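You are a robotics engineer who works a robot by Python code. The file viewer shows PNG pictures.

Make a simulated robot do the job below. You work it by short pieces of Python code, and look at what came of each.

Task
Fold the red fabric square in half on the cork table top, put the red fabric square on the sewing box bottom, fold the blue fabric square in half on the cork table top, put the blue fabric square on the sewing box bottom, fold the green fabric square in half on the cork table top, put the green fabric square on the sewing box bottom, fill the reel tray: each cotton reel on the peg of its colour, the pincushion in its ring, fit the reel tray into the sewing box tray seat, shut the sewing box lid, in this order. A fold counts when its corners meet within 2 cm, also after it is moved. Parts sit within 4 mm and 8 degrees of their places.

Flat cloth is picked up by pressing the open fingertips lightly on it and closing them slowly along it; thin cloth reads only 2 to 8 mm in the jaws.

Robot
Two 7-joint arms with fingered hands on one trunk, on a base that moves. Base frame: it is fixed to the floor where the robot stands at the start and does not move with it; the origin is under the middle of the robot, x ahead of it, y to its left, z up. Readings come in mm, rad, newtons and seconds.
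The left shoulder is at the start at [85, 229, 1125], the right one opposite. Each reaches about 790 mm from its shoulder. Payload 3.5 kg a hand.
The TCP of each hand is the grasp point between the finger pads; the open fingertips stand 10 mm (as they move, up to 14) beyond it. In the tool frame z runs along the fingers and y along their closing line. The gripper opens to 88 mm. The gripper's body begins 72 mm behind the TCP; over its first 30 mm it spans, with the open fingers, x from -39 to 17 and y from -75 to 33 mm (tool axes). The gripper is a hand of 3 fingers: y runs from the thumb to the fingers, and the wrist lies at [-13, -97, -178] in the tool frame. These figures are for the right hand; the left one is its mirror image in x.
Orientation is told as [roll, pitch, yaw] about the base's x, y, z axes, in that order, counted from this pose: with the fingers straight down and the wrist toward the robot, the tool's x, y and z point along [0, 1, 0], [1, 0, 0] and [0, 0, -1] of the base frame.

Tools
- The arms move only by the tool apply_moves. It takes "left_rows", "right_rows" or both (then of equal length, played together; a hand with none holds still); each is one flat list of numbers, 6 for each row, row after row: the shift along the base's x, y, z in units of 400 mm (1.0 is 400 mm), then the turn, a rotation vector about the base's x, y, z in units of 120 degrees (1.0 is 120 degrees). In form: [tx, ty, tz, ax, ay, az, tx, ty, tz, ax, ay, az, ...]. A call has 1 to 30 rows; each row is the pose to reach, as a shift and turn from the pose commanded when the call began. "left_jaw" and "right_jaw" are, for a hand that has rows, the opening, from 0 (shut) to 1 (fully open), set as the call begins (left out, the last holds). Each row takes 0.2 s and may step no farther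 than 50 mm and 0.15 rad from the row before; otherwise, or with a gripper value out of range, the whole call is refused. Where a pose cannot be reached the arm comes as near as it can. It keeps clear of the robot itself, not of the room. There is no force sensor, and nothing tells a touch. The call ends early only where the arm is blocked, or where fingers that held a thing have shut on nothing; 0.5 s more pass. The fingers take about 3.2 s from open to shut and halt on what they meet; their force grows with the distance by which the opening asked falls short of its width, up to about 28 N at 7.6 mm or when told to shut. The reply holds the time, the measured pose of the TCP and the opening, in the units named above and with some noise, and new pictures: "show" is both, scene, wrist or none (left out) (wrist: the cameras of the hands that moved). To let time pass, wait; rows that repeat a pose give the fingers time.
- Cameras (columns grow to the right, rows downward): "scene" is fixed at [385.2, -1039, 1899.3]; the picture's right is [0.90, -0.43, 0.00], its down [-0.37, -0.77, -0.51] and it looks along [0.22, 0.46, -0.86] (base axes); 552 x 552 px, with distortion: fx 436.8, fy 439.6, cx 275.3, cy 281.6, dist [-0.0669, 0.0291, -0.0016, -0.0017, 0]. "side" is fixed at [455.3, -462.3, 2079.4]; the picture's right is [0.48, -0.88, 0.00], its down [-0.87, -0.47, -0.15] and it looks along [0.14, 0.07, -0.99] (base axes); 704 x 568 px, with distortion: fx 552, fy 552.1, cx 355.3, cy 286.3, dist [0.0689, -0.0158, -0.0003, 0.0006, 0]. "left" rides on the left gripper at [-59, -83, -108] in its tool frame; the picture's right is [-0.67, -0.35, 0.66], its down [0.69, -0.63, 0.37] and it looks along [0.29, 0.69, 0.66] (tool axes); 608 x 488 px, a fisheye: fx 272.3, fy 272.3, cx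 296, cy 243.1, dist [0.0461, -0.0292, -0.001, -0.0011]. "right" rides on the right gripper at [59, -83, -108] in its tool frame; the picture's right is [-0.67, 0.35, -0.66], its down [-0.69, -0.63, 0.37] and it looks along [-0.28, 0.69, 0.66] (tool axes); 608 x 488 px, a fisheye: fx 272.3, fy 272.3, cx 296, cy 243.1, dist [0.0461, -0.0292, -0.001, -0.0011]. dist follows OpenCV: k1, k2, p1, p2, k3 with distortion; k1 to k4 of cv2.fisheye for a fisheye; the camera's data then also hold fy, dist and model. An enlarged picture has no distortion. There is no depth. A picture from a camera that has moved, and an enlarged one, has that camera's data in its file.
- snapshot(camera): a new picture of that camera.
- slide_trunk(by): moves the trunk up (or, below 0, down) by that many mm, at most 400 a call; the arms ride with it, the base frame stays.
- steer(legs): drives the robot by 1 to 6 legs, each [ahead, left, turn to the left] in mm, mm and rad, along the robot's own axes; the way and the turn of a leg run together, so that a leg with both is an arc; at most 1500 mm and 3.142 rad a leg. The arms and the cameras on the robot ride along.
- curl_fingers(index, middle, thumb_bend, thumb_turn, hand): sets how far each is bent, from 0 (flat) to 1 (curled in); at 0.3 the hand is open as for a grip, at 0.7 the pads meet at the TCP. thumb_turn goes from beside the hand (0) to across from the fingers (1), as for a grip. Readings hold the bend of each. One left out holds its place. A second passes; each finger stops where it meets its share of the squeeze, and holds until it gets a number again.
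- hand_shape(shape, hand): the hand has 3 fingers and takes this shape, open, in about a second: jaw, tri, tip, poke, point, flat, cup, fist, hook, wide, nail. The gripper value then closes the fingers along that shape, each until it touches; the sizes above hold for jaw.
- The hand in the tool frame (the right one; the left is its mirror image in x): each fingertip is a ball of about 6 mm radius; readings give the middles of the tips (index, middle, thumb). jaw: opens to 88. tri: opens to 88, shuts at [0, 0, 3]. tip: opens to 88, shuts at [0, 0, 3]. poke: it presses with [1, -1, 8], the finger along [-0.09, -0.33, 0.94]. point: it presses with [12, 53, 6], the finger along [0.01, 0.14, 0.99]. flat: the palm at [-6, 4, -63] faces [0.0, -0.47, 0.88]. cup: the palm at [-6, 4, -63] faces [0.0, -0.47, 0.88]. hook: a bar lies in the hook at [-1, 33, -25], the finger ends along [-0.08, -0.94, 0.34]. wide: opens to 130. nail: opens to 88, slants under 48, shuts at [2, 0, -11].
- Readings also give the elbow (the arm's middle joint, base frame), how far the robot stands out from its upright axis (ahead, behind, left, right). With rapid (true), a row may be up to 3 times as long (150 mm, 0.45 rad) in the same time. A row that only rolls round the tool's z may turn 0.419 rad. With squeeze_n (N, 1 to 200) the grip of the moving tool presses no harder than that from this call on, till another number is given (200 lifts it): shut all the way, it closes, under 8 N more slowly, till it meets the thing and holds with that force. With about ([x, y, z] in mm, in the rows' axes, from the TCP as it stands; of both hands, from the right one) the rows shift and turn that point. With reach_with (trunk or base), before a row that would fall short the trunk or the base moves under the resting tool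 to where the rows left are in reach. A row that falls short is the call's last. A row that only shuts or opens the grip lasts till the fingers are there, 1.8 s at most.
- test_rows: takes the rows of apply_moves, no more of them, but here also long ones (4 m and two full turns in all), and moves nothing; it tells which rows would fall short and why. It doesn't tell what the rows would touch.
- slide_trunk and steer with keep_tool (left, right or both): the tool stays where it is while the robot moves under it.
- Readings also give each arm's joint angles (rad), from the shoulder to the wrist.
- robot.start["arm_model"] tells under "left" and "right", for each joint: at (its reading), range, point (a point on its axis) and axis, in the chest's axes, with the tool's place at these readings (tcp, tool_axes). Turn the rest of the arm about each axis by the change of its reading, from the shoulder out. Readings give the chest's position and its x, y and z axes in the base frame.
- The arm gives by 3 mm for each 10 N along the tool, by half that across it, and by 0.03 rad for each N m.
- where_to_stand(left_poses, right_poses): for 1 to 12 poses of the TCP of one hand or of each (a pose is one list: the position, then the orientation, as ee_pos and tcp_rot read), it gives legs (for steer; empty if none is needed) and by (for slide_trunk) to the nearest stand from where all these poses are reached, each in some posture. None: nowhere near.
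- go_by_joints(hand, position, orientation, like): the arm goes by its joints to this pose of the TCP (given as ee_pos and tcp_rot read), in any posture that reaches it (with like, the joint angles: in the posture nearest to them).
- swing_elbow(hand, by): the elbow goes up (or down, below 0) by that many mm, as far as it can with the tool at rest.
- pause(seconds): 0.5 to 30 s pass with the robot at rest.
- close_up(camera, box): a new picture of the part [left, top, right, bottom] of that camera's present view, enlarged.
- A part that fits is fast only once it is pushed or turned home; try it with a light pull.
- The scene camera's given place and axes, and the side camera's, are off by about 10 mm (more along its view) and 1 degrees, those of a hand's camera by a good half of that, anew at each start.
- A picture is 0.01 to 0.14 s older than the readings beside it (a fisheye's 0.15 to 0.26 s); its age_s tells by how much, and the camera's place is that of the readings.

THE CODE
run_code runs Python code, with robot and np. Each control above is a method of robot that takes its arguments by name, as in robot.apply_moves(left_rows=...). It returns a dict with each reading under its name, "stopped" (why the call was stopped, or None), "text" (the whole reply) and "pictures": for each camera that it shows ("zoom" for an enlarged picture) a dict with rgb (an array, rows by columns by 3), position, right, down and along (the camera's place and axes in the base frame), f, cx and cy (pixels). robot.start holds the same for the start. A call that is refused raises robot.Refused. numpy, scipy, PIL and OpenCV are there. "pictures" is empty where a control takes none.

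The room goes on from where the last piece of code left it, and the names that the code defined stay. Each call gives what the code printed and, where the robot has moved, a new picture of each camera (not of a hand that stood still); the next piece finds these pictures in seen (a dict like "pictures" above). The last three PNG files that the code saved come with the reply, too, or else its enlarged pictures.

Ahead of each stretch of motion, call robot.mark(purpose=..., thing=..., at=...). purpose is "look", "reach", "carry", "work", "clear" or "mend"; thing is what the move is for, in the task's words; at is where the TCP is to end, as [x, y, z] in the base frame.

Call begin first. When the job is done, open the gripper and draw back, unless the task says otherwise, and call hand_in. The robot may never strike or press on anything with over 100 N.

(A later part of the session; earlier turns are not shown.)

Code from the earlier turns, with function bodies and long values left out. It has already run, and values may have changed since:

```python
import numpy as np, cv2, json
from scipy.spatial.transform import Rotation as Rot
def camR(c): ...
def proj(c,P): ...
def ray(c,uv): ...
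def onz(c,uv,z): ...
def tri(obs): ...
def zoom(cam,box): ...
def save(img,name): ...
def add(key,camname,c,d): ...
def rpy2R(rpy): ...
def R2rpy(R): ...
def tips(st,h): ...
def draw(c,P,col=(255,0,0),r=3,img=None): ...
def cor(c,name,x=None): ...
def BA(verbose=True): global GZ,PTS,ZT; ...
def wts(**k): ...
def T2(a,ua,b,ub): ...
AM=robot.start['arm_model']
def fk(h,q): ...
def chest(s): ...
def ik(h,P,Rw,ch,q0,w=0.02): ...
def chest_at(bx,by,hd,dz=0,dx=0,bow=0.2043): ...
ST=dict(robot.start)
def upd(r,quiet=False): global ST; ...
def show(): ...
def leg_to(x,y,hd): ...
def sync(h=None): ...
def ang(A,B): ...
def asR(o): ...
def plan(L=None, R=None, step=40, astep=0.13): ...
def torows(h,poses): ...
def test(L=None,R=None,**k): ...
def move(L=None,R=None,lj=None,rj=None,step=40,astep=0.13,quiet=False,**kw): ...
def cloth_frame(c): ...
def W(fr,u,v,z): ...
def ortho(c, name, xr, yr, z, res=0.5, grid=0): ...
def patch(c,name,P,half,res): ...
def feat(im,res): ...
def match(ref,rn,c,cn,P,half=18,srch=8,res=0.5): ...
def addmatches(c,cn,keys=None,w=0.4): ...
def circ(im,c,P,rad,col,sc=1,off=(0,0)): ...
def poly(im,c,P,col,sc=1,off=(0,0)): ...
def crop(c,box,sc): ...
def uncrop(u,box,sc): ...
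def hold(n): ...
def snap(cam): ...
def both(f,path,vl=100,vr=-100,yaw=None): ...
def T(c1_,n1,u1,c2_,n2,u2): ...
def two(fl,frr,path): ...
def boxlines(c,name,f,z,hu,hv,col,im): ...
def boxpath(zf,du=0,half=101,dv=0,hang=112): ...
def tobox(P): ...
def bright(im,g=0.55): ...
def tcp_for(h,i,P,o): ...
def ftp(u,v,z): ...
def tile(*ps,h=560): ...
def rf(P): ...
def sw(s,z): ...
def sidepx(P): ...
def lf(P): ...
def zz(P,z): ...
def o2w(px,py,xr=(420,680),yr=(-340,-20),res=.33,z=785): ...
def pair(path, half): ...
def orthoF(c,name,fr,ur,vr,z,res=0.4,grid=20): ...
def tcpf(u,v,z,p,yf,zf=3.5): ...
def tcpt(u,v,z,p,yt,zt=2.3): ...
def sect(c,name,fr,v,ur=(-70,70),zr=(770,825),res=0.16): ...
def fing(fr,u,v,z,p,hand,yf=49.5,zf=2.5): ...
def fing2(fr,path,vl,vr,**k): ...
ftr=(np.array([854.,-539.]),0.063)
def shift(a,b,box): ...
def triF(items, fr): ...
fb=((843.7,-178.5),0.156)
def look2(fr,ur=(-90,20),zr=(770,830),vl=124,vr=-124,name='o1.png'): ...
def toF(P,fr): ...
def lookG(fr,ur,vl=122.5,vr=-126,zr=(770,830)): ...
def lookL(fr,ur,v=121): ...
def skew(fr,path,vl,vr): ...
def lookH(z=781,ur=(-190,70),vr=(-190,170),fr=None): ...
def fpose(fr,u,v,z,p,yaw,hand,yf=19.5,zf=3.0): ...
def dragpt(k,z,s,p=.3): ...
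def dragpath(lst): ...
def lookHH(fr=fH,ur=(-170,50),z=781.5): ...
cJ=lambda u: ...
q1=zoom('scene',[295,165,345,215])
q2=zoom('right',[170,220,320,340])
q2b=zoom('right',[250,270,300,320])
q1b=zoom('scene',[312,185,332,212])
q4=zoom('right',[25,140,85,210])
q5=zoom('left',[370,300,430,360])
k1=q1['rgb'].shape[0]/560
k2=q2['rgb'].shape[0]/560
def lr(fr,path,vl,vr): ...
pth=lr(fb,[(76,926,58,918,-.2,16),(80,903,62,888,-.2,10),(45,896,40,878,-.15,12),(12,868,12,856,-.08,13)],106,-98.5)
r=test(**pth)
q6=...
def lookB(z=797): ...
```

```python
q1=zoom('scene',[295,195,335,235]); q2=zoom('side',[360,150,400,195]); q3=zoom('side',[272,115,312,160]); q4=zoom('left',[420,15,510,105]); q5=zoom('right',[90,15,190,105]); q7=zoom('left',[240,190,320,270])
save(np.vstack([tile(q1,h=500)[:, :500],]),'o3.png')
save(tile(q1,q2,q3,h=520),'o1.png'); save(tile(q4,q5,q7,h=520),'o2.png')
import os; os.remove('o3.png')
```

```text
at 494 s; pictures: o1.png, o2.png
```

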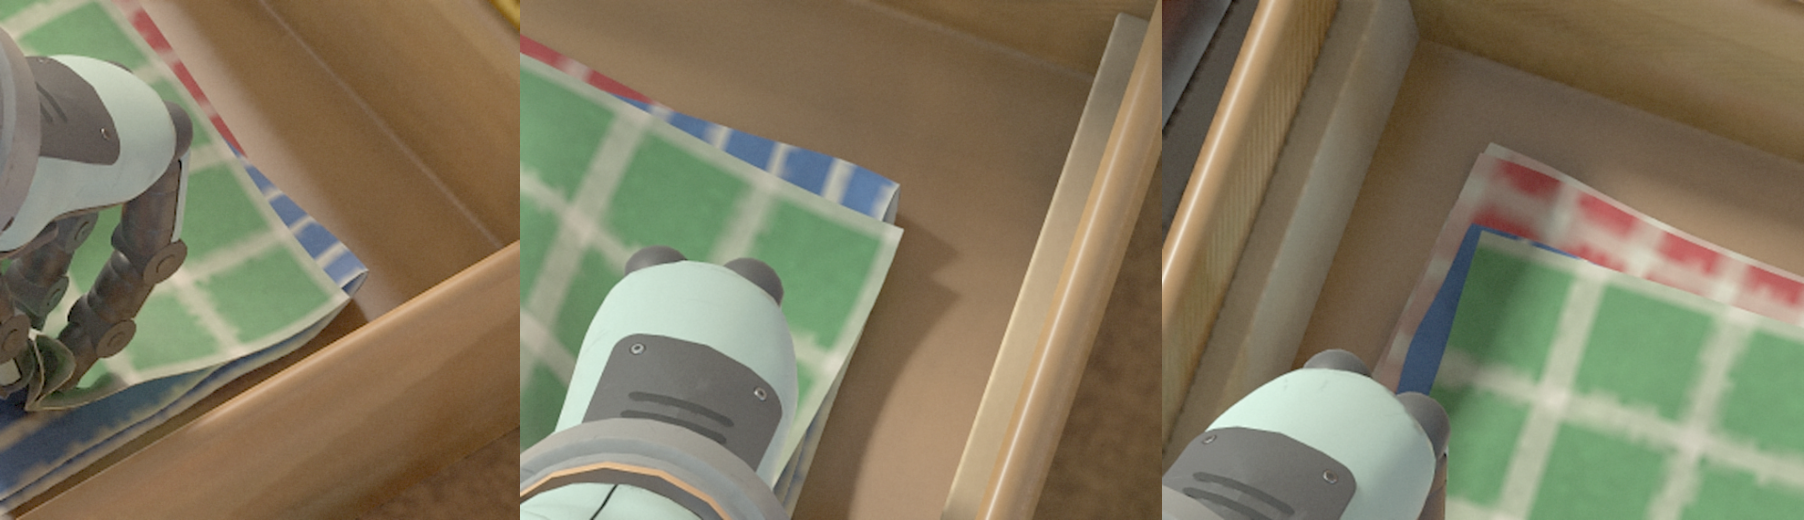

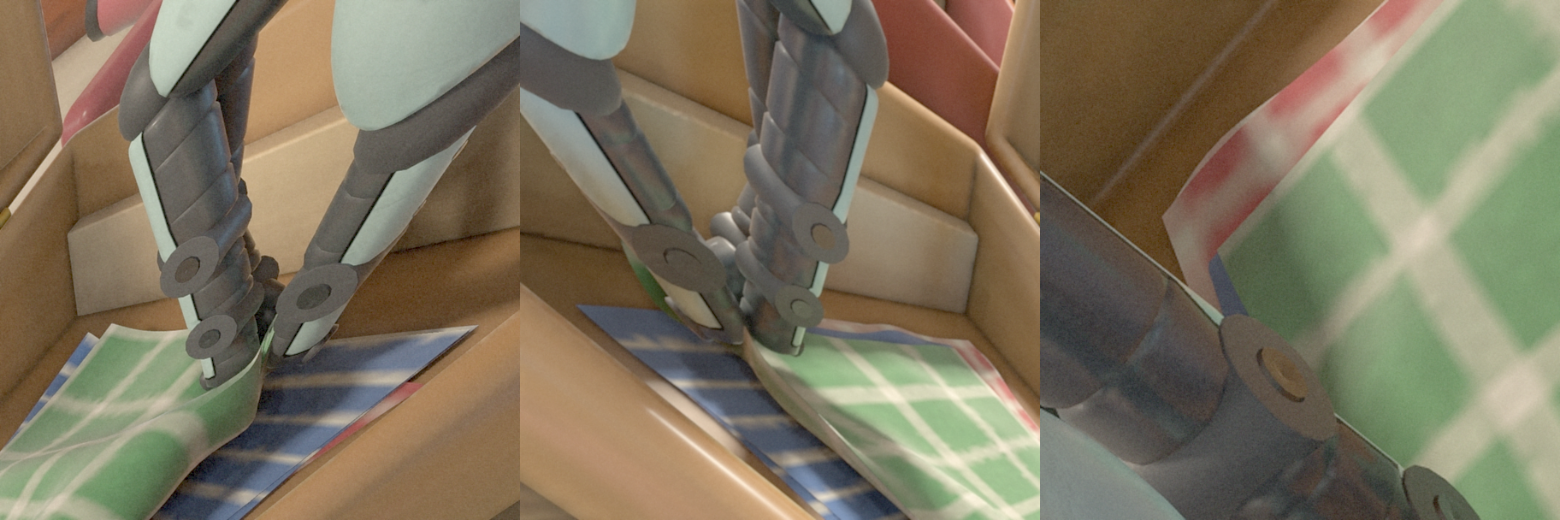

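```python
robot.mark(purpose="clear", thing="green fabric square", at=[float(x) for x in W(fb,-40,0,880)])
move(**lr(fb,[(-43,808,-33,808,0,0.75)],106,-98.5),lj=.22,rj=.26,quiet=True)
move(**lr(fb,[(-43,825,-33,825,0,9),(-40,872,-33,872,0,16)],106,-98.5),quiet=True)
lookB()
```

```text
left err [ 0.15  0.07 -0.1 ] ang 0.006
right err [-0.   -0.67 -0.1 ] ang 0.003
MSG ["left joints allow a turn about the tool's z of: [0.698, -1.571]", "right joints allow a turn about the tool's z of: [1.222, -1.571]"]
left err [-0.22 -0.1  -0.3 ] ang 0.006
right err [ 0.2   0.03 -0.7 ] ang 0.003
MSG ["left joints allow a turn about the tool's z of: [1.92, -1.745]", "right joints allow a turn about the tool's z of: [1.396, -1.571]"]
at 497 s; pictures: scene, right, left, side, o1.png, o2.png
```

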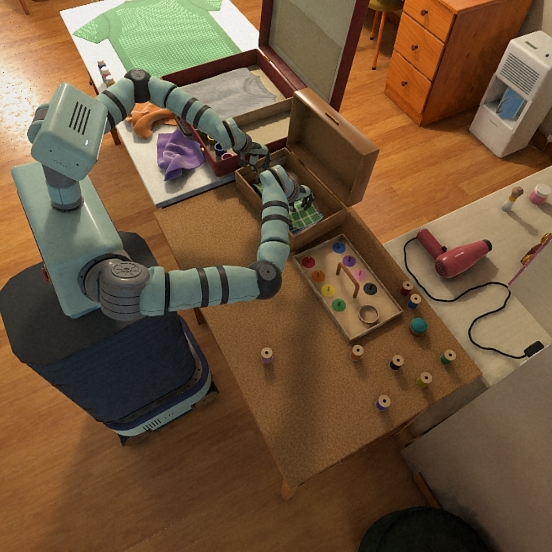

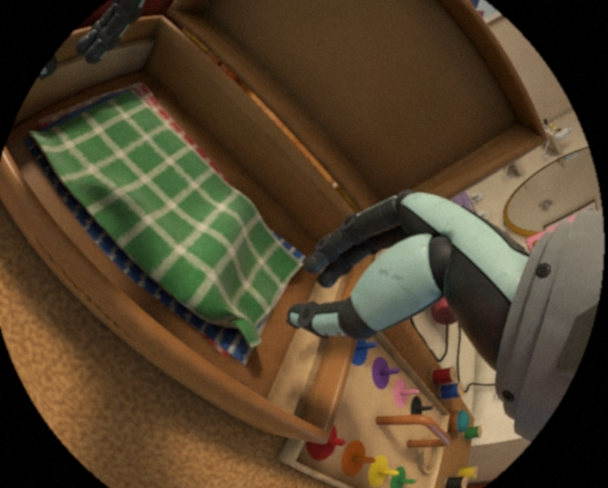

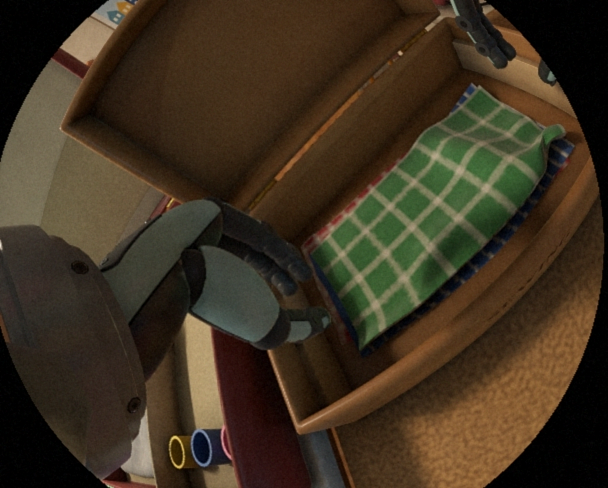

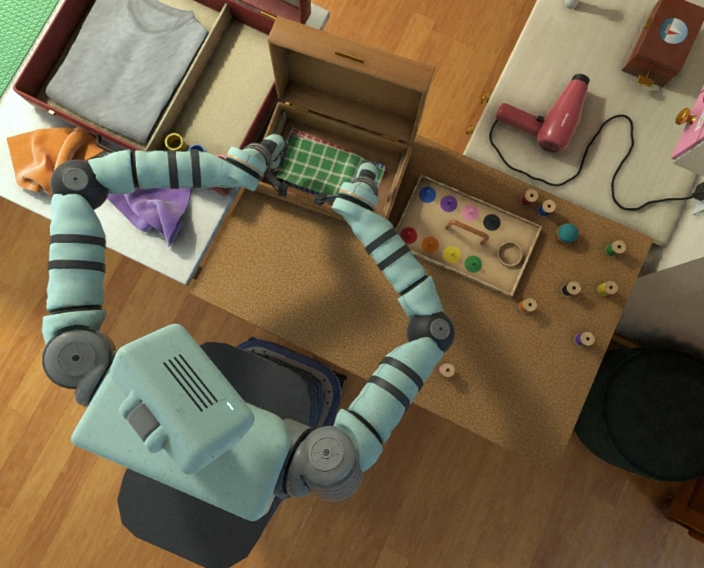

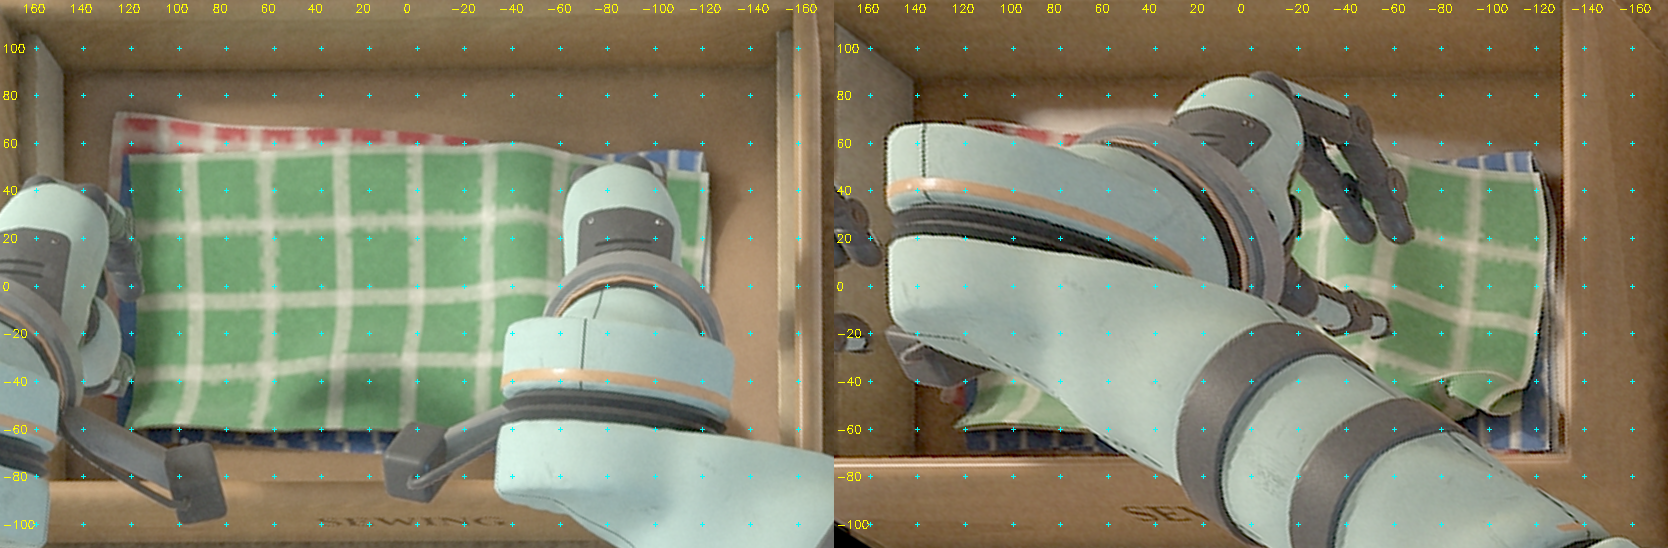

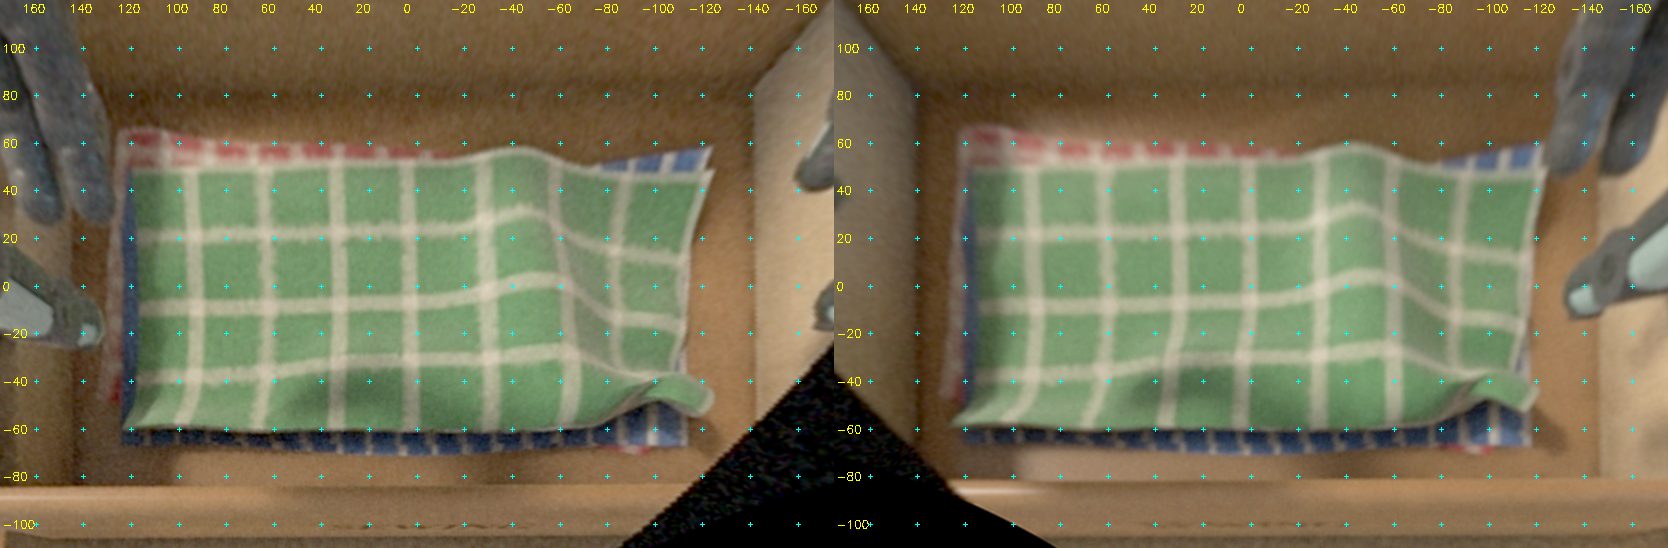

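```python
q1=zoom('scene',[293,198,333,238]); q2=zoom('right',[215,290,285,360]); q3=zoom('left',[510,105,580,175]); q4=zoom('left',[325,290,395,360]); q5=zoom('right',[15,105,85,175]); q6=zoom('right',[255,230,320,295])
save(tile(q1,q2,q3,h=560),'o1.png'); save(tile(q4,q5,q6,h=560),'o2.png')
```

```text
at 497 s; pictures: o1.png, o2.png
```

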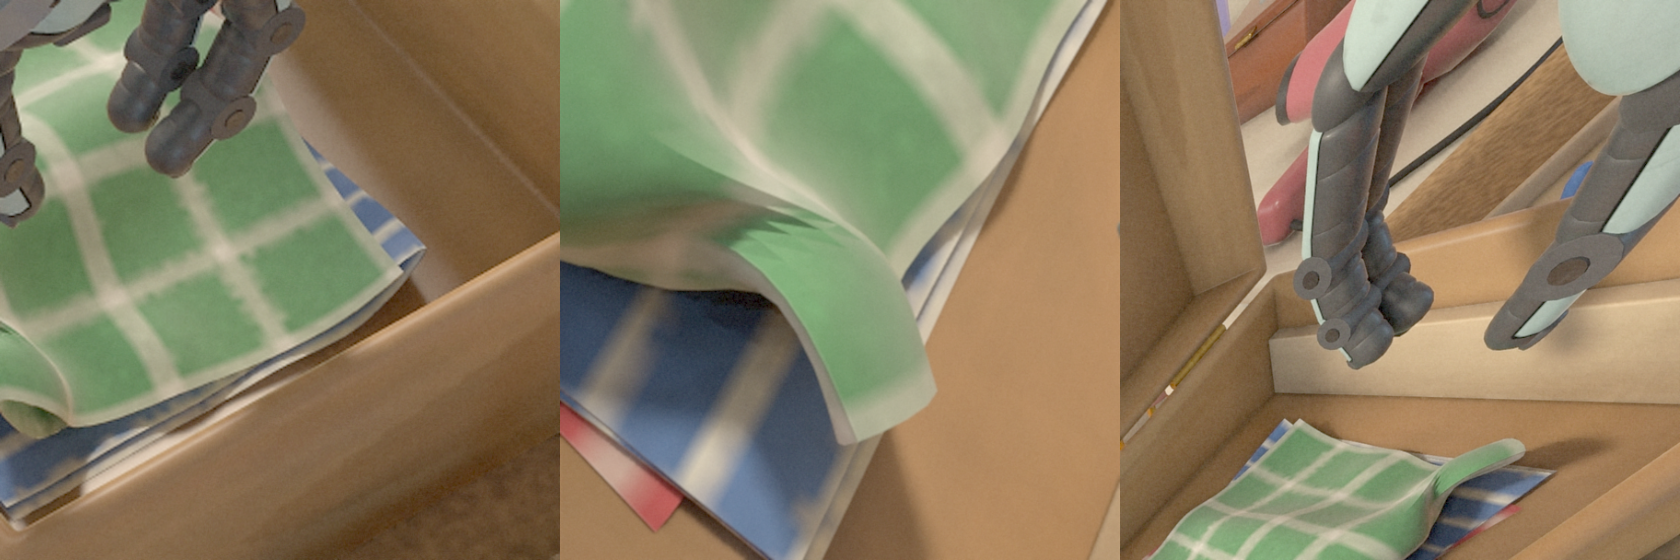

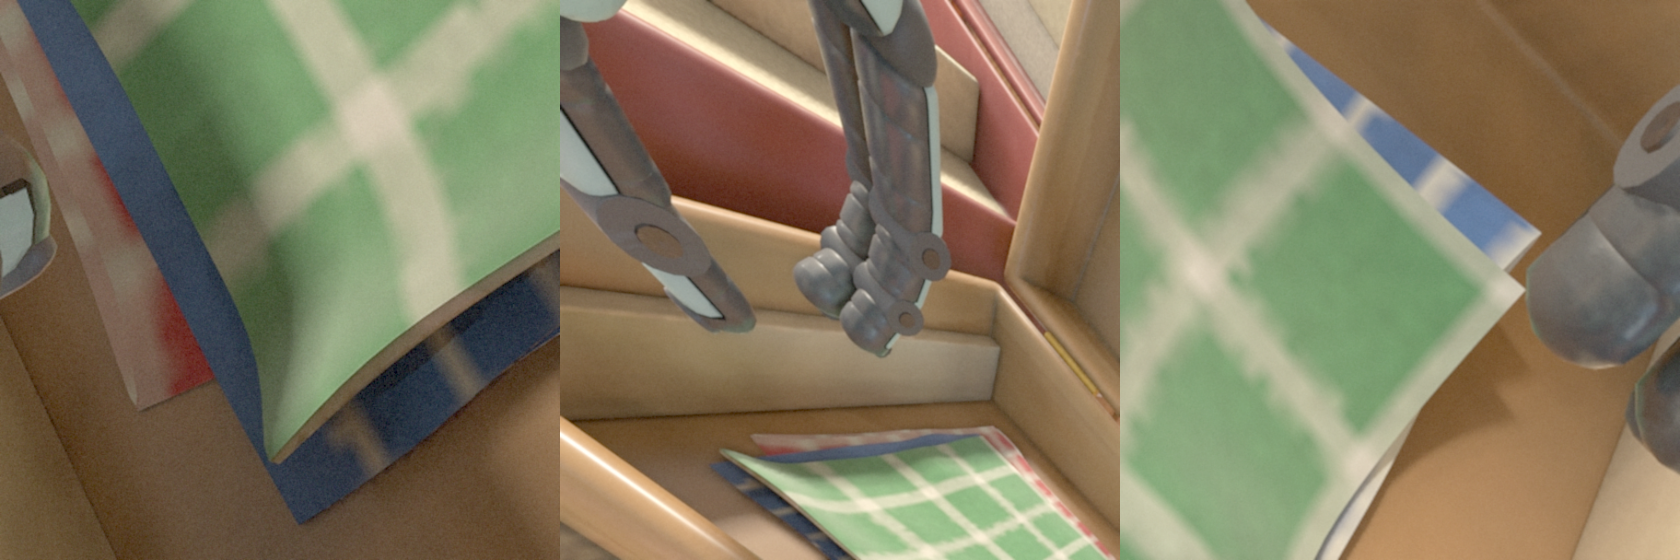

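```python
k=lambda p: p['rgb'].shape[0]/560
P,res=tri([(cor(q2,'right'),np.array([285,440])*k(q2)),(cor(q3,'left'),np.array([402,452])*k(q3))]); print('loop end',tobox(P),res)
print({k_:np.round(v,1) for k_,v in PTS.items() if not k_[0] in 'rgb' or k_ in('red','green','blue','black','ring')})
print(ftr)
for j in robot.start['arm_model']['right']['joints'] if 'joints' in robot.start['arm_model']['right'] else robot.start['arm_model']['right'].items(): print(j)
```

```text
loop end [ -58.55 -108.82  809.08] [0.04 0.04]
{'black': array([ 854.3, -808.7,  821.4]), 'blue': array([1002.2, -675.8,  821.4]), 'dblack': array([ 915.8, -579.4,  785.8]), 'dblue': array([ 904.8, -412. ,  785.8]), 'dgreen': array([ 803.9, -587. ,  785.8]), 'dorange': array([ 797. , -475.2,  785.8]), 'dpink': array([ 912.2, -523.7,  785.8]), 'dpurple': array([ 908.8, -467.9,  785.8]), 'dred': array([ 793.3, -419.2,  785.8]), 'dyellow': array([ 800.2, -531.4,  785.8]), 'green': array([ 988.7, -857.2,  821.4]), 'hL': array([ 852.9, -494.8,  844.2]), 'hR': array([ 860.3, -580.3,  842. ]), 'ledgeFLb': array([912.1, -17.9, 782.7]), 'ledgeFLt': array([908.3, -21.8, 822.9]), 'lidL0': array([ 940.5,   -0.8, 1052.5]), 'lidL1': array([ 999. ,    6.9, 1047. ]), 'lidR0': array([ 970.9, -332.5, 1055.6]), 'lidR1': array([1030.6, -328.5, 1050.8]), 'orange': array([ 772. , -738.8,  821.4]), 'pin': array([ 971.5, -745.8,  803.8]), 'pink': array([ 550.5, -642.5,  821.4]), 'purple': array([ 763.4, -884.3,  821.4]), 'red': array([1006.3, -629.2,  821.4]), 'ring': array([ 864.7, -649.6,  792.5]), 'tNL': array([423.6, -27.4, 779.2]), 'tNR': array([ 468.2, -961.1,  779.1]), 'tabL': array([ 972.4, -136.4, 1063.9]), 'tabR': array([ 979.5, -194.7, 1063.4]), 'xFL': array([917. ,  -3.4, 847.7]), 'xFR': array([ 948.3, -335.6,  847.8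]), 'xNL': array([713. , -24.1, 847.7]), 'xNR': array([ 748.7, -354.4,  847.7]), 'xNRb': array([ 749.6, -356. ,  776.4]), 'yFL': array([ 938.2, -376.1,  795.6]), 'yFR': array([ 958.2, -689. ,  795.6]), 'yNL': array([ 753.9, -387.3,  795.6]), 'yNR': array([ 775.4, -701.1,  795.6]), 'yellow': array([ 894. , -880.3,  821.4])}
(array([ 854., -539.]), 0.063)
('at', [-1.0369, 1.75336, 2.22652, 1.8956, 2.73109, -2.27259, 1.33902])
('range', [[-1.15192, 2.96706], [-0.40143, 2.56563], [-2.56563, 2.56563], [0.03491, 2.51327], [-2.86234, 2.86234], [-2.86234, 2.86234], [-3.00197, 3.00197]])
('point', [[37.3, -171.3, 1.1], [20.1, -235.8, 10.5], [10.9, -323.0, 32.0], [0.0, -521.3, 108.4], [35.3, -501.7, 195.5], [108.9, -407.5, 348.7], [150.3, -407.6, 312.6]])
('axis', [[-0.001, -0.9549, 0.297], [-0.5106, 0.2558, 0.8209], [-0.1017, -0.966, 0.2378], [-0.9253, 0.1797, 0.3341], [0.3788, 0.4846, 0.7885], [0.9311, -0.1962, 0.3076], [0.7537, -0.0027, -0.6572]])
('slides', [False, False, False, False, False, False, False])
('tcp', [240.4, -395.5, 194.7])
('tool_axes', [[-0.0012, 1.0, -0.0054], [0.9785, 0.0023, 0.2065], [0.2065, -0.0051, -0.9784]])
at 497 s; pictures: none, as the robot has not moved
```

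```python
def chest_at(bx,by,hd,dz=0,tilt=0.2,ahead=31.5):
    Rz=Rot.from_euler('z',hd).as_matrix(); return np.array([bx,by,1100+dz])+Rz@np.array([ahead,0,0]), Rz@Rot.from_euler('y',tilt).as_matrix()
qR=np.array(ST['right_joint angles']); qL=np.array(ST['left_joint angles']); print(qR,qL)
def margin(h,q):
    rg=np.array(AM[h]['range']); return np.min(np.minimum(q-rg[:,0],rg[:,1]-q))
cols=['red','blue','green','black','yellow','orange','purple','pink']
for B_ in [(200,-505,0.046),(205,-560,0.046)]:
  ch=chest_at(*B_)
  for p in (-0.3,):
    print(B_,p)
    for c in cols+['pin']:
        h='left' if c=='pink' else 'right'
        sh=ch[0]+ch[1]@np.array([20,235 if h=='left' else -235,10])
        out=[]
        for P,z in ((PTS[c],808),(PTS['d'+c] if c!='pin' else PTS['ring'],815)):
            d=P[:2]-sh[:2]; yw=np.arctan2(d[1],d[0])
            best=[]
            for yy in (yw,0.0+yw/2):
                q,e,el=ik(h,[P[0],P[1],z],rpy2R([0,p,yy]),ch,qR if h=='right' else qL)
                best.append('yaw %.2f e %.1f el %.2f m %.2f'%(yy,e,q[3],margin(h,q)))
            out.append(' | '.join(best))
        print(c.ljust(7),'  ==>  '.join(out))
```

```text
[ 1.37  0.63 -1.    1.44  1.2  -1.56  1.47] [ 1.68  0.89 -1.56  1.61  1.32 -1.25  1.72]
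(200, -505, 0.046) -0.3
red     yaw 0.14 e 0.0 el 0.31 m 0.28 | yaw 0.07 e 0.0 el 0.35 m 0.31  ==>  yaw 0.54 e 0.0 el 1.52 m 0.82 | yaw 0.27 e 0.0 el 1.50 m 0.72
blue    yaw 0.08 e 0.0 el 0.56 m 0.53 | yaw 0.04 e 0.0 el 0.57 m 0.53  ==>  yaw 0.47 e 0.0 el 0.84 m 0.65 | yaw 0.23 e 0.0 el 0.82 m 0.58
green   yaw -0.16 e 0.0 el 0.64 m 0.60 | yaw -0.08 e 0.0 el 0.60 m 0.57  ==>  yaw 0.27 e 0.0 el 1.80 m 0.72 | yaw 0.14 e 0.0 el 1.80 m 0.72
black   yaw -0.12 e 0.0 el 1.62 m 0.89 | yaw -0.06 e 0.0 el 1.62 m 0.90  ==>  yaw 0.24 e 0.0 el 1.23 m 0.96 | yaw 0.12 e 0.0 el 1.24 m 0.92
yellow  yaw -0.22 e 0.0 el 1.35 m 1.16 | yaw -0.11 e 0.0 el 1.33 m 1.18  ==>  yaw 0.37 e 0.0 el 1.74 m 0.78 | yaw 0.18 e 0.0 el 1.73 m 0.78
orange  yaw -0.00 e 0.0 el 1.99 m 0.52 | yaw -0.00 e 0.0 el 1.99 m 0.52  ==>  yaw 0.46 e 0.0 el 1.64 m 0.87 | yaw 0.23 e 0.0 el 1.63 m 0.81
purple  yaw -0.29 e 0.0 el 1.92 m 0.59 | yaw -0.14 e 0.0 el 1.90 m 0.61  ==>  yaw 0.40 e 0.0 el 1.03 m 0.78 | yaw 0.20 e 0.0 el 1.02 m 0.72
pink    yaw -0.88 e 0.0 el 2.04 m 0.47 | yaw -0.44 e 0.0 el 1.97 m 0.43  ==>  yaw -0.36 e 0.0 el 0.85 m 0.67 | yaw -0.18 e 0.0 el 0.84 m 0.62
pin     yaw -0.01 e 0.0 el 0.94 m 0.91 | yaw -0.01 e 0.0 el 0.94 m 0.91  ==>  yaw 0.14 e 0.0 el 1.59 m 0.93 | yaw 0.07 e 0.0 el 1.59 m 0.93
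(205, -560, 0.046) -0.3
red     yaw 0.22 e 3.7 el 0.20 m 0.16 | yaw 0.11 e 3.2 el 0.20 m 0.16  ==>  yaw 0.62 e 0.0 el 1.38 m 0.72 | yaw 0.31 e 0.0 el 1.34 m 0.61
blue    yaw 0.16 e 0.0 el 0.53 m 0.50 | yaw 0.08 e 0.0 el 0.54 m 0.51  ==>  yaw 0.54 e 0.0 el 0.54 m 0.46 | yaw 0.27 e 0.0 el 0.46 m 0.36
green   yaw -0.09 e 0.0 el 0.79 m 0.76 | yaw -0.04 e 0.0 el 0.78 m 0.75  ==>  yaw 0.37 e 0.0 el 1.74 m 0.77 | yaw 0.18 e 0.0 el 1.74 m 0.78
black   yaw -0.03 e 0.0 el 1.67 m 0.84 | yaw -0.01 e 0.0 el 1.67 m 0.85  ==>  yaw 0.32 e 0.0 el 1.16 m 0.88 | yaw 0.16 e 0.0 el 1.16 m 0.83
yellow  yaw -0.14 e 0.0 el 1.44 m 1.08 | yaw -0.07 e 0.0 el 1.43 m 1.08  ==>  yaw 0.46 e 0.0 el 1.65 m 0.86 | yaw 0.23 e 0.0 el 1.64 m 0.81
orange  yaw 0.11 e 0.0 el 2.00 m 0.51 | yaw 0.05 e 0.0 el 2.00 m 0.51  ==>  yaw 0.54 e 0.0 el 1.53 m 0.82 | yaw 0.27 e 0.0 el 1.51 m 0.72
purple  yaw -0.18 e 0.0 el 2.00 m 0.51 | yaw -0.09 e 0.0 el 1.99 m 0.53  ==>  yaw 0.47 e 0.0 el 0.86 m 0.66 | yaw 0.23 e 0.0 el 0.83 m 0.59
pink    yaw -0.81 e 0.0 el 2.21 m 0.31 | yaw -0.41 e 0.0 el 2.15 m 0.37  ==>  yaw -0.29 e 0.0 el 1.06 m 0.80 | yaw -0.15 e 0.0 el 1.05 m 0.76
pin     yaw 0.07 e 0.0 el 0.98 m 0.94 | yaw 0.03 e 0.0 el 0.98 m 0.95  ==>  yaw 0.24 e 0.0 el 1.56 m 0.95 | yaw 0.12 e 0.0 el 1.56 m 0.95
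at 497 s; pictures: none, as the robot has not moved
```

```python
tp=tobox(ST['right_ee_pos']); print(tp)
frT=(np.array(ST['right_ee_pos'][:2]),fb[1])
z1=zoom('left',[420,0,600,130]); z2=zoom('scene',[255,155,335,235])
save(np.hstack([sect(z1,'left',frT,5,ur=(-80,80),zr=(850,990),res=0.22),sect(z2,'scene',frT,-9,ur=(-80,80),zr=(850,990),res=0.22)]),'o1.png')
z3=zoom('scene',[285,228,405,348]); z4=zoom('right',[300,320,450,488])
save(tile(z3,z4,h=700),'o2.png')
```

```text
[-32.8 -98.5 871.3]
at 497 s; pictures: o1.png, o2.png
```

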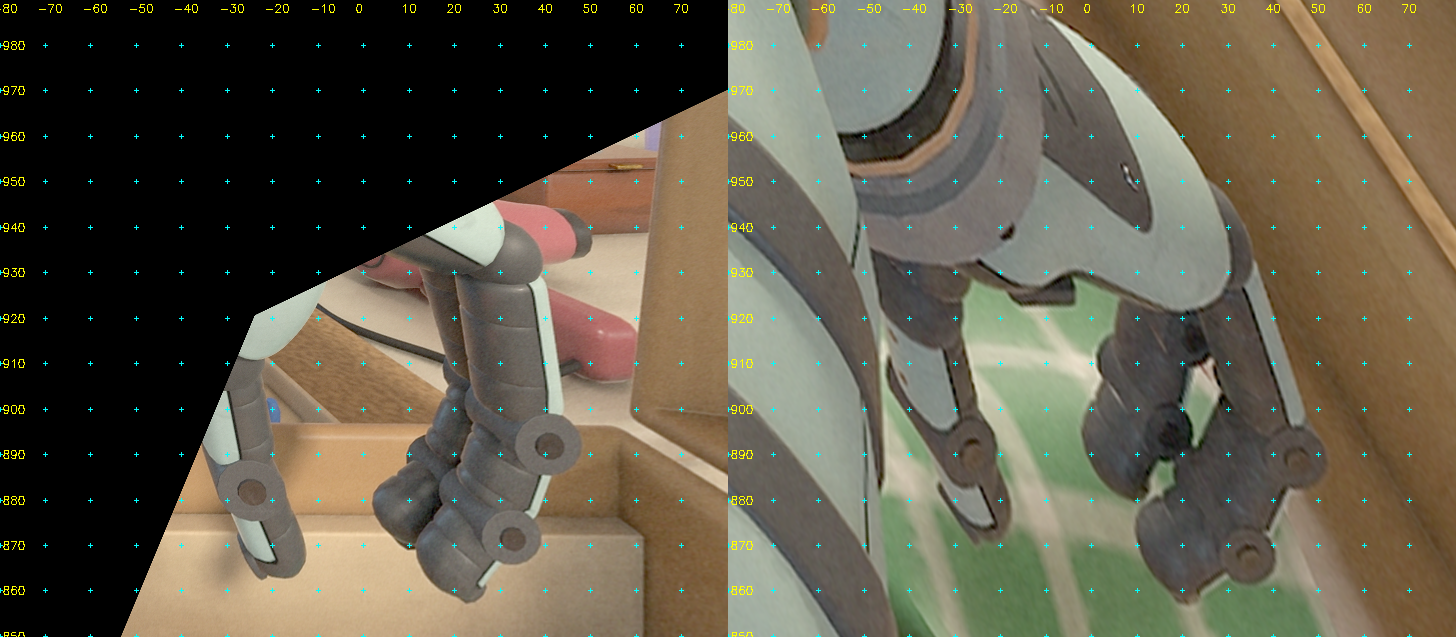

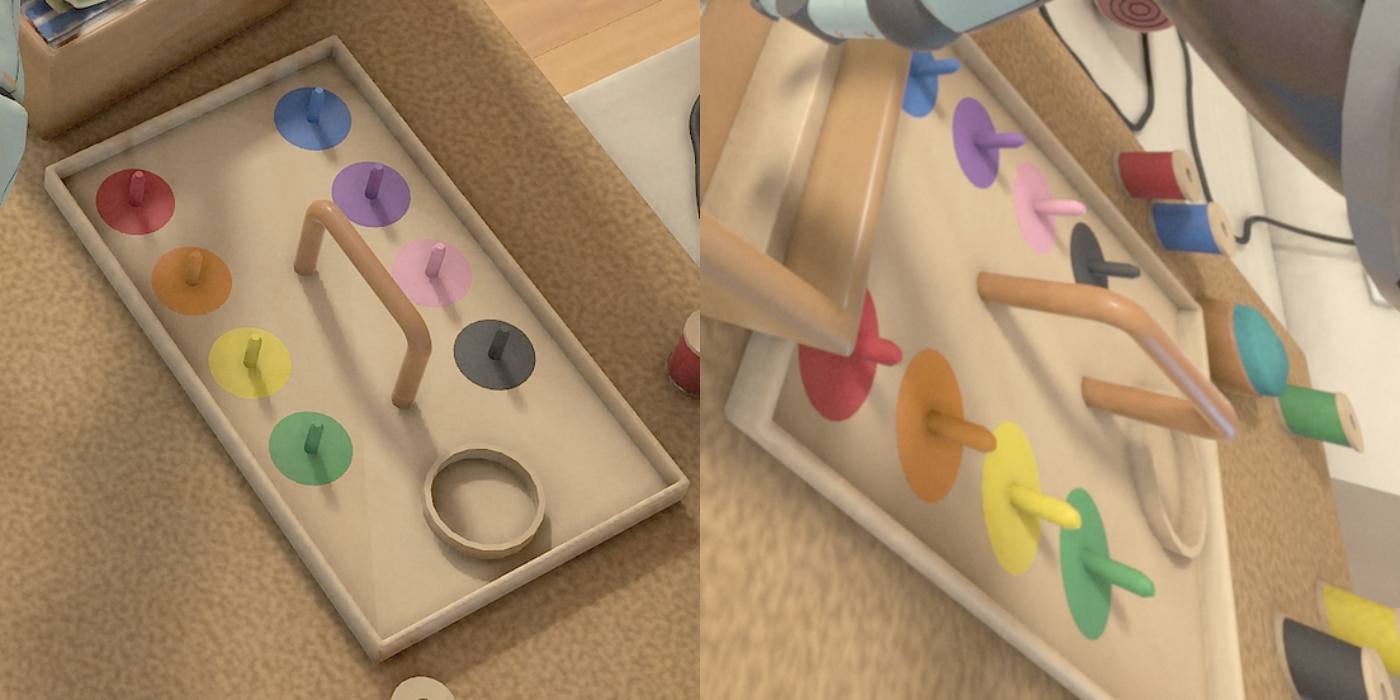

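```python
bx,by,bh=ST['robot x, y, heading']; fr0=(np.array([bx,by]),bh)
import re
for d in (760,790,810,840,870):
    P=W(fr0,d,-200,808); 
    r=robot.test_rows(right_rows=torows('right',[(P,rpy2R([0,0,bh+0.05]))]))
    print(d,r['text'][:600].replace('\n',' | ')); print()
print(robot.start['chest position'],robot.start['chest axes'],robot.start['trunk travel left (down, up)'])
```

```text
760 every row is in reach | right fingertips at the last pose, as now bent (base frame): [[972.0, -388.0, 805.0], [975.0, -402.0, 805.0], [938.0, -399.0, 805.0]]

790 right hand would fall short: row 1 (row 1: the arm is stretched; short by 36.0 mm and 0.0 rad; the last pose is in reach with the trunk moved by -150.0 mm; with reach_with the robot looks for a place from which the rows are in reach) | right fingertips at the last pose, as now bent (base frame): [[1002.0, -385.0, 805.0], [1005.0, -399.0, 805.0], [968.0, -396.0, 805.0]]

810 right hand would fall short: row 1 (row 1: the arm is stretched; short by 61.0 mm and 0.0 rad; the last pose is in reach with the trunk moved by -100.0 mm; with reach_with the robot looks for a place from which the rows are in reach) | right fingertips at the last pose, as now bent (base frame): [[1022.0, -383.0, 805.0], [1025.0, -397.0, 805.0], [988.0, -393.0, 805.0]]

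840 right hand would fall short: row 1 (row 1: the arm is stretched; short by 95.0 mm and 0.0 rad; the last pose is in reach with the trunk moved by -150.0 mm; with reach_with the robot looks for a place from which the rows are in reach) | right fingertips at the last pose, as now bent (base frame): [[1052.0, -380.0, 805.0], [1055.0, -393.0, 805.0], [1018.0, -390.0, 805.0]]

870 right hand would fall short: row 1 (row 1: the arm is stretched; short by 126.0 mm and 0.0 rad; no clear posture reaches the last pose from here; it does with the base 100.0 mm ahead and 0.0 to the left and the trunk moved by -150.0; with reach_with the robot looks for a place from which the rows are in reach) | right fingertips at the last pose, as now bent (base frame): [[1082.0, -377.0, 805.0], [1085.0, -390.0, 805.0], [1048.0, -387.0, 805.0]]

[33.1, -1.7, 1098.0] [[0.9792, 0.0003, -0.2029], [0.0, 1.0, 0.0016], [0.2029, -0.0015, 0.9792]] [-178.0, 277.0]
at 497 s; pictures: scene, side
```

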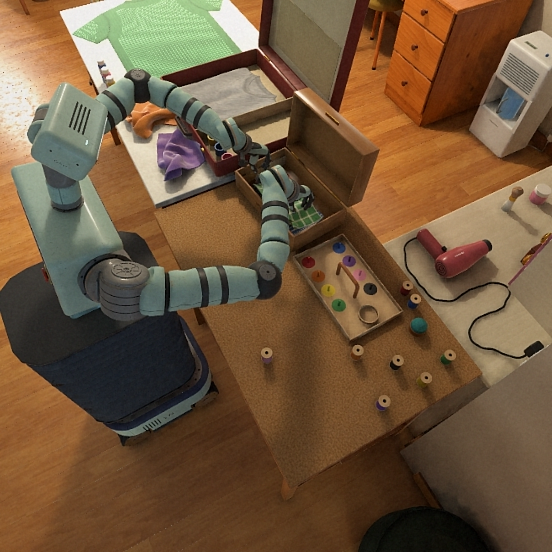

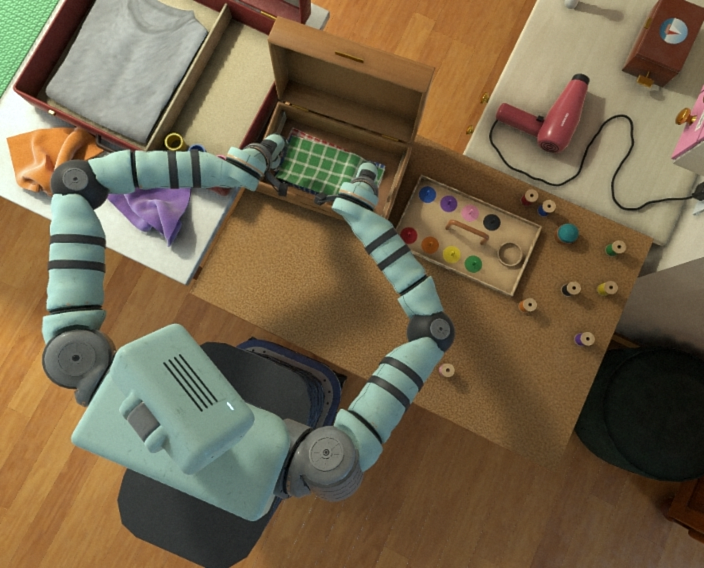

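```python
a=snap('side'); b=snap('scene')
z1=zoom('side',[110,300,380,568]); z2=zoom('scene',[0,220,240,460])
save(np.hstack([orthoF(z1,'side',fr0,(-300,330),(-350,350),640,0.9,grid=50),orthoF(z2,'scene',fr0,(-300,330),(-350,350),640,0.9,grid=50)]),'o1.png')
save(tile(z1,z2,h=700),'o2.png')
```

```text
at 497 s; pictures: o1.png, o2.png
```

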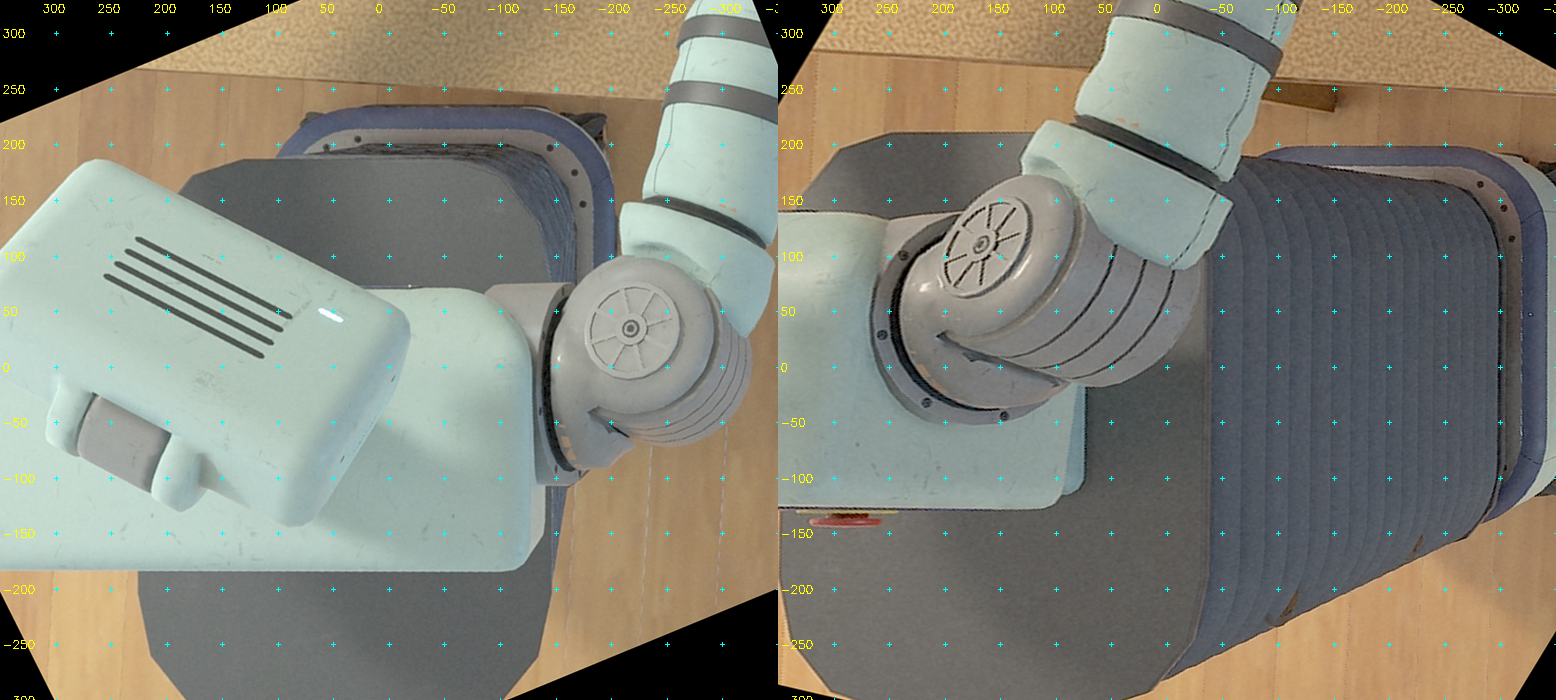

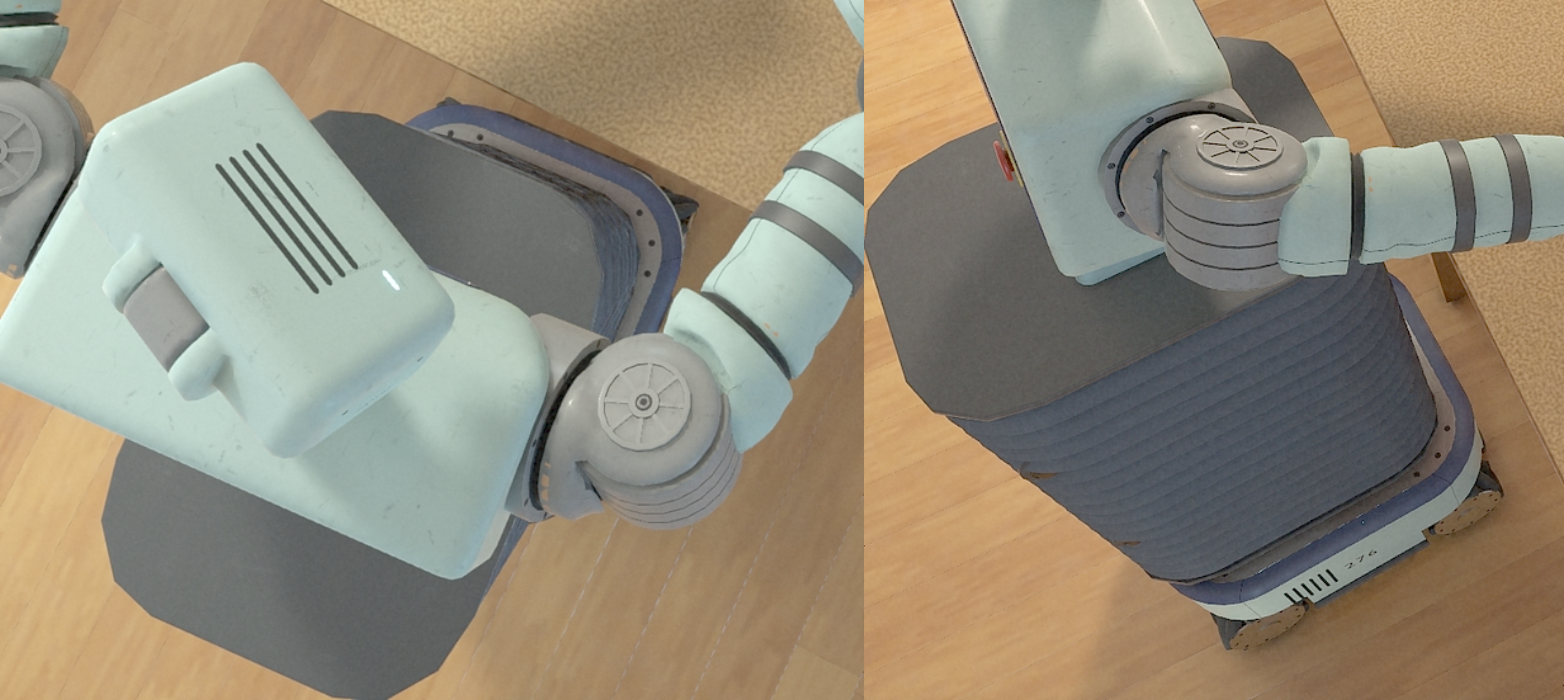

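```python
ch0=(np.array(ST['chest position']),np.array(ST['chest axes']).T)
for yy in (0.3,0.6,0.9,1.2):
    q,e,el=ik('right',[550.5,-642.5,812],rpy2R([0,-0.05,yy]),ch0,qR); print('pink',yy,np.round(q,2),round(e,1),np.round(el),round(margin('right',q),2))
    print('   ',test(R=[([640,-500,905],[0,-.05,yy/2],45),([550.5,-642.5,880],[0,-.05,yy],45),([550.5,-642.5,812],[0,-.05,yy],45)]) and '')
ch=chest_at(198,-535,0.30)
for c in cols+['pin']:
    p=-0.15 if c in('red','orange','yellow','green') else -0.05
    o=[]
    for P,z,yy in ((PTS[c],812,0.06),(PTS['d'+c] if c!='pin' else PTS['ring'],818,0.063)):
        q,e,el=ik('right',[P[0],P[1],z],rpy2R([0,p,yy]),ch,qR); o.append('e %.1f el %.2f m %.2f elbow %s'%(e,q[3],margin('right',q),np.round(el)))
    print(c.ljust(7),' ==> '.join(o))
z1=zoom('scene',[380,225,520,400]); z2=zoom('side',[490,120,704,320])
save(tile(z1,z2,h=750),'o1.png')
```

```text
pink 0.3 [ 0.81  2.09 -1.52  2.38 -0.18 -0.33  1.99] 0.0 [ 313. -779. 1217.] 0.14
13 rows: every row is in reach
right fingertips at the last pose, as now bent (base frame): [[565.0, -633.0, 810.0], [570.0, -646.0, 810.0], [533.0, -648.0, 808.0]]
    
pink 0.6 [-0.34  0.81  0.53  2.22  1.69 -1.41 -0.02] 0.0 [ 191. -743.  925.] 0.29
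13 rows: every row is in reach
right fingertips at the last pose, as now bent (base frame): [[561.0, -629.0, 810.0], [570.0, -640.0, 810.0], [535.0, -653.0, 808.0]]
    
pink 0.9 [ 0.35  2.07 -1.03  2.14  0.11  0.34  0.98] 0.0 [ 334. -775. 1219.] 0.38
13 rows: every row is in reach
right fingertips at the last pose, as now bent (base frame): [[557.0, -626.0, 810.0], [568.0, -634.0, 810.0], [539.0, -657.0, 808.0]]
    
pink 1.2 [ 1.63  2.01 -2.19  2.02  2.84 -0.66 -1.57] 0.0 [ 324. -789. 1186.] 0.02
14 rows: every row is in reach
right fingertips at the last pose, as now bent (base frame): [[552.0, -625.0, 810.0], [565.0, -629.0, 810.0], [544.0, -660.0, 808.0]]
    
red     e 0.0 el 0.89 m 0.86 elbow [ 631. -782.  995.] ==> e 0.0 el 1.59 m 0.73 elbow [ 578. -700.  903.]
blue    e 0.0 el 0.84 m 0.81 elbow [ 630. -798. 1001.] ==> e 0.0 el 0.93 m 0.79 elbow [ 632. -663. 1008.]
green   e 0.0 el 0.92 m 0.88 elbow [ 580. -889.  977.] ==> e 0.0 el 1.94 m 0.57 elbow [ 552. -852.  906.]
black   e 0.0 el 1.71 m 0.81 elbow [ 517. -983. 1050.] ==> e 0.0 el 1.37 m 1.15 elbow [ 622. -815.  993.]
yellow  e 0.0 el 1.47 m 1.04 elbow [ 512. -987. 1057.] ==> e 0.0 el 1.86 m 0.66 elbow [ 549. -786.  876.]
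orange  e 0.0 el 2.13 m 0.38 elbow [ 463. -975.  947.] ==> e 0.0 el 1.74 m 0.78 elbow [ 560. -740.  881.]
purple  e 0.0 el 1.95 m 0.57 elbow [  459. -1009.  1163.] ==> e 0.0 el 1.14 m 0.94 elbow [ 634. -718.  992.]
pink    e 59.2 el 2.49 m 0.02 elbow [ 221. -653.  828.] ==> e 0.0 el 1.28 m 1.08 elbow [ 630. -769.  988.]
pin     e 0.0 el 1.11 m 1.07 elbow [ 601. -872.  999.] ==> e 0.0 el 1.71 m 0.81 elbow [ 587. -898. 1003.]
at 497 s; pictures: scene, side, o1.png
```

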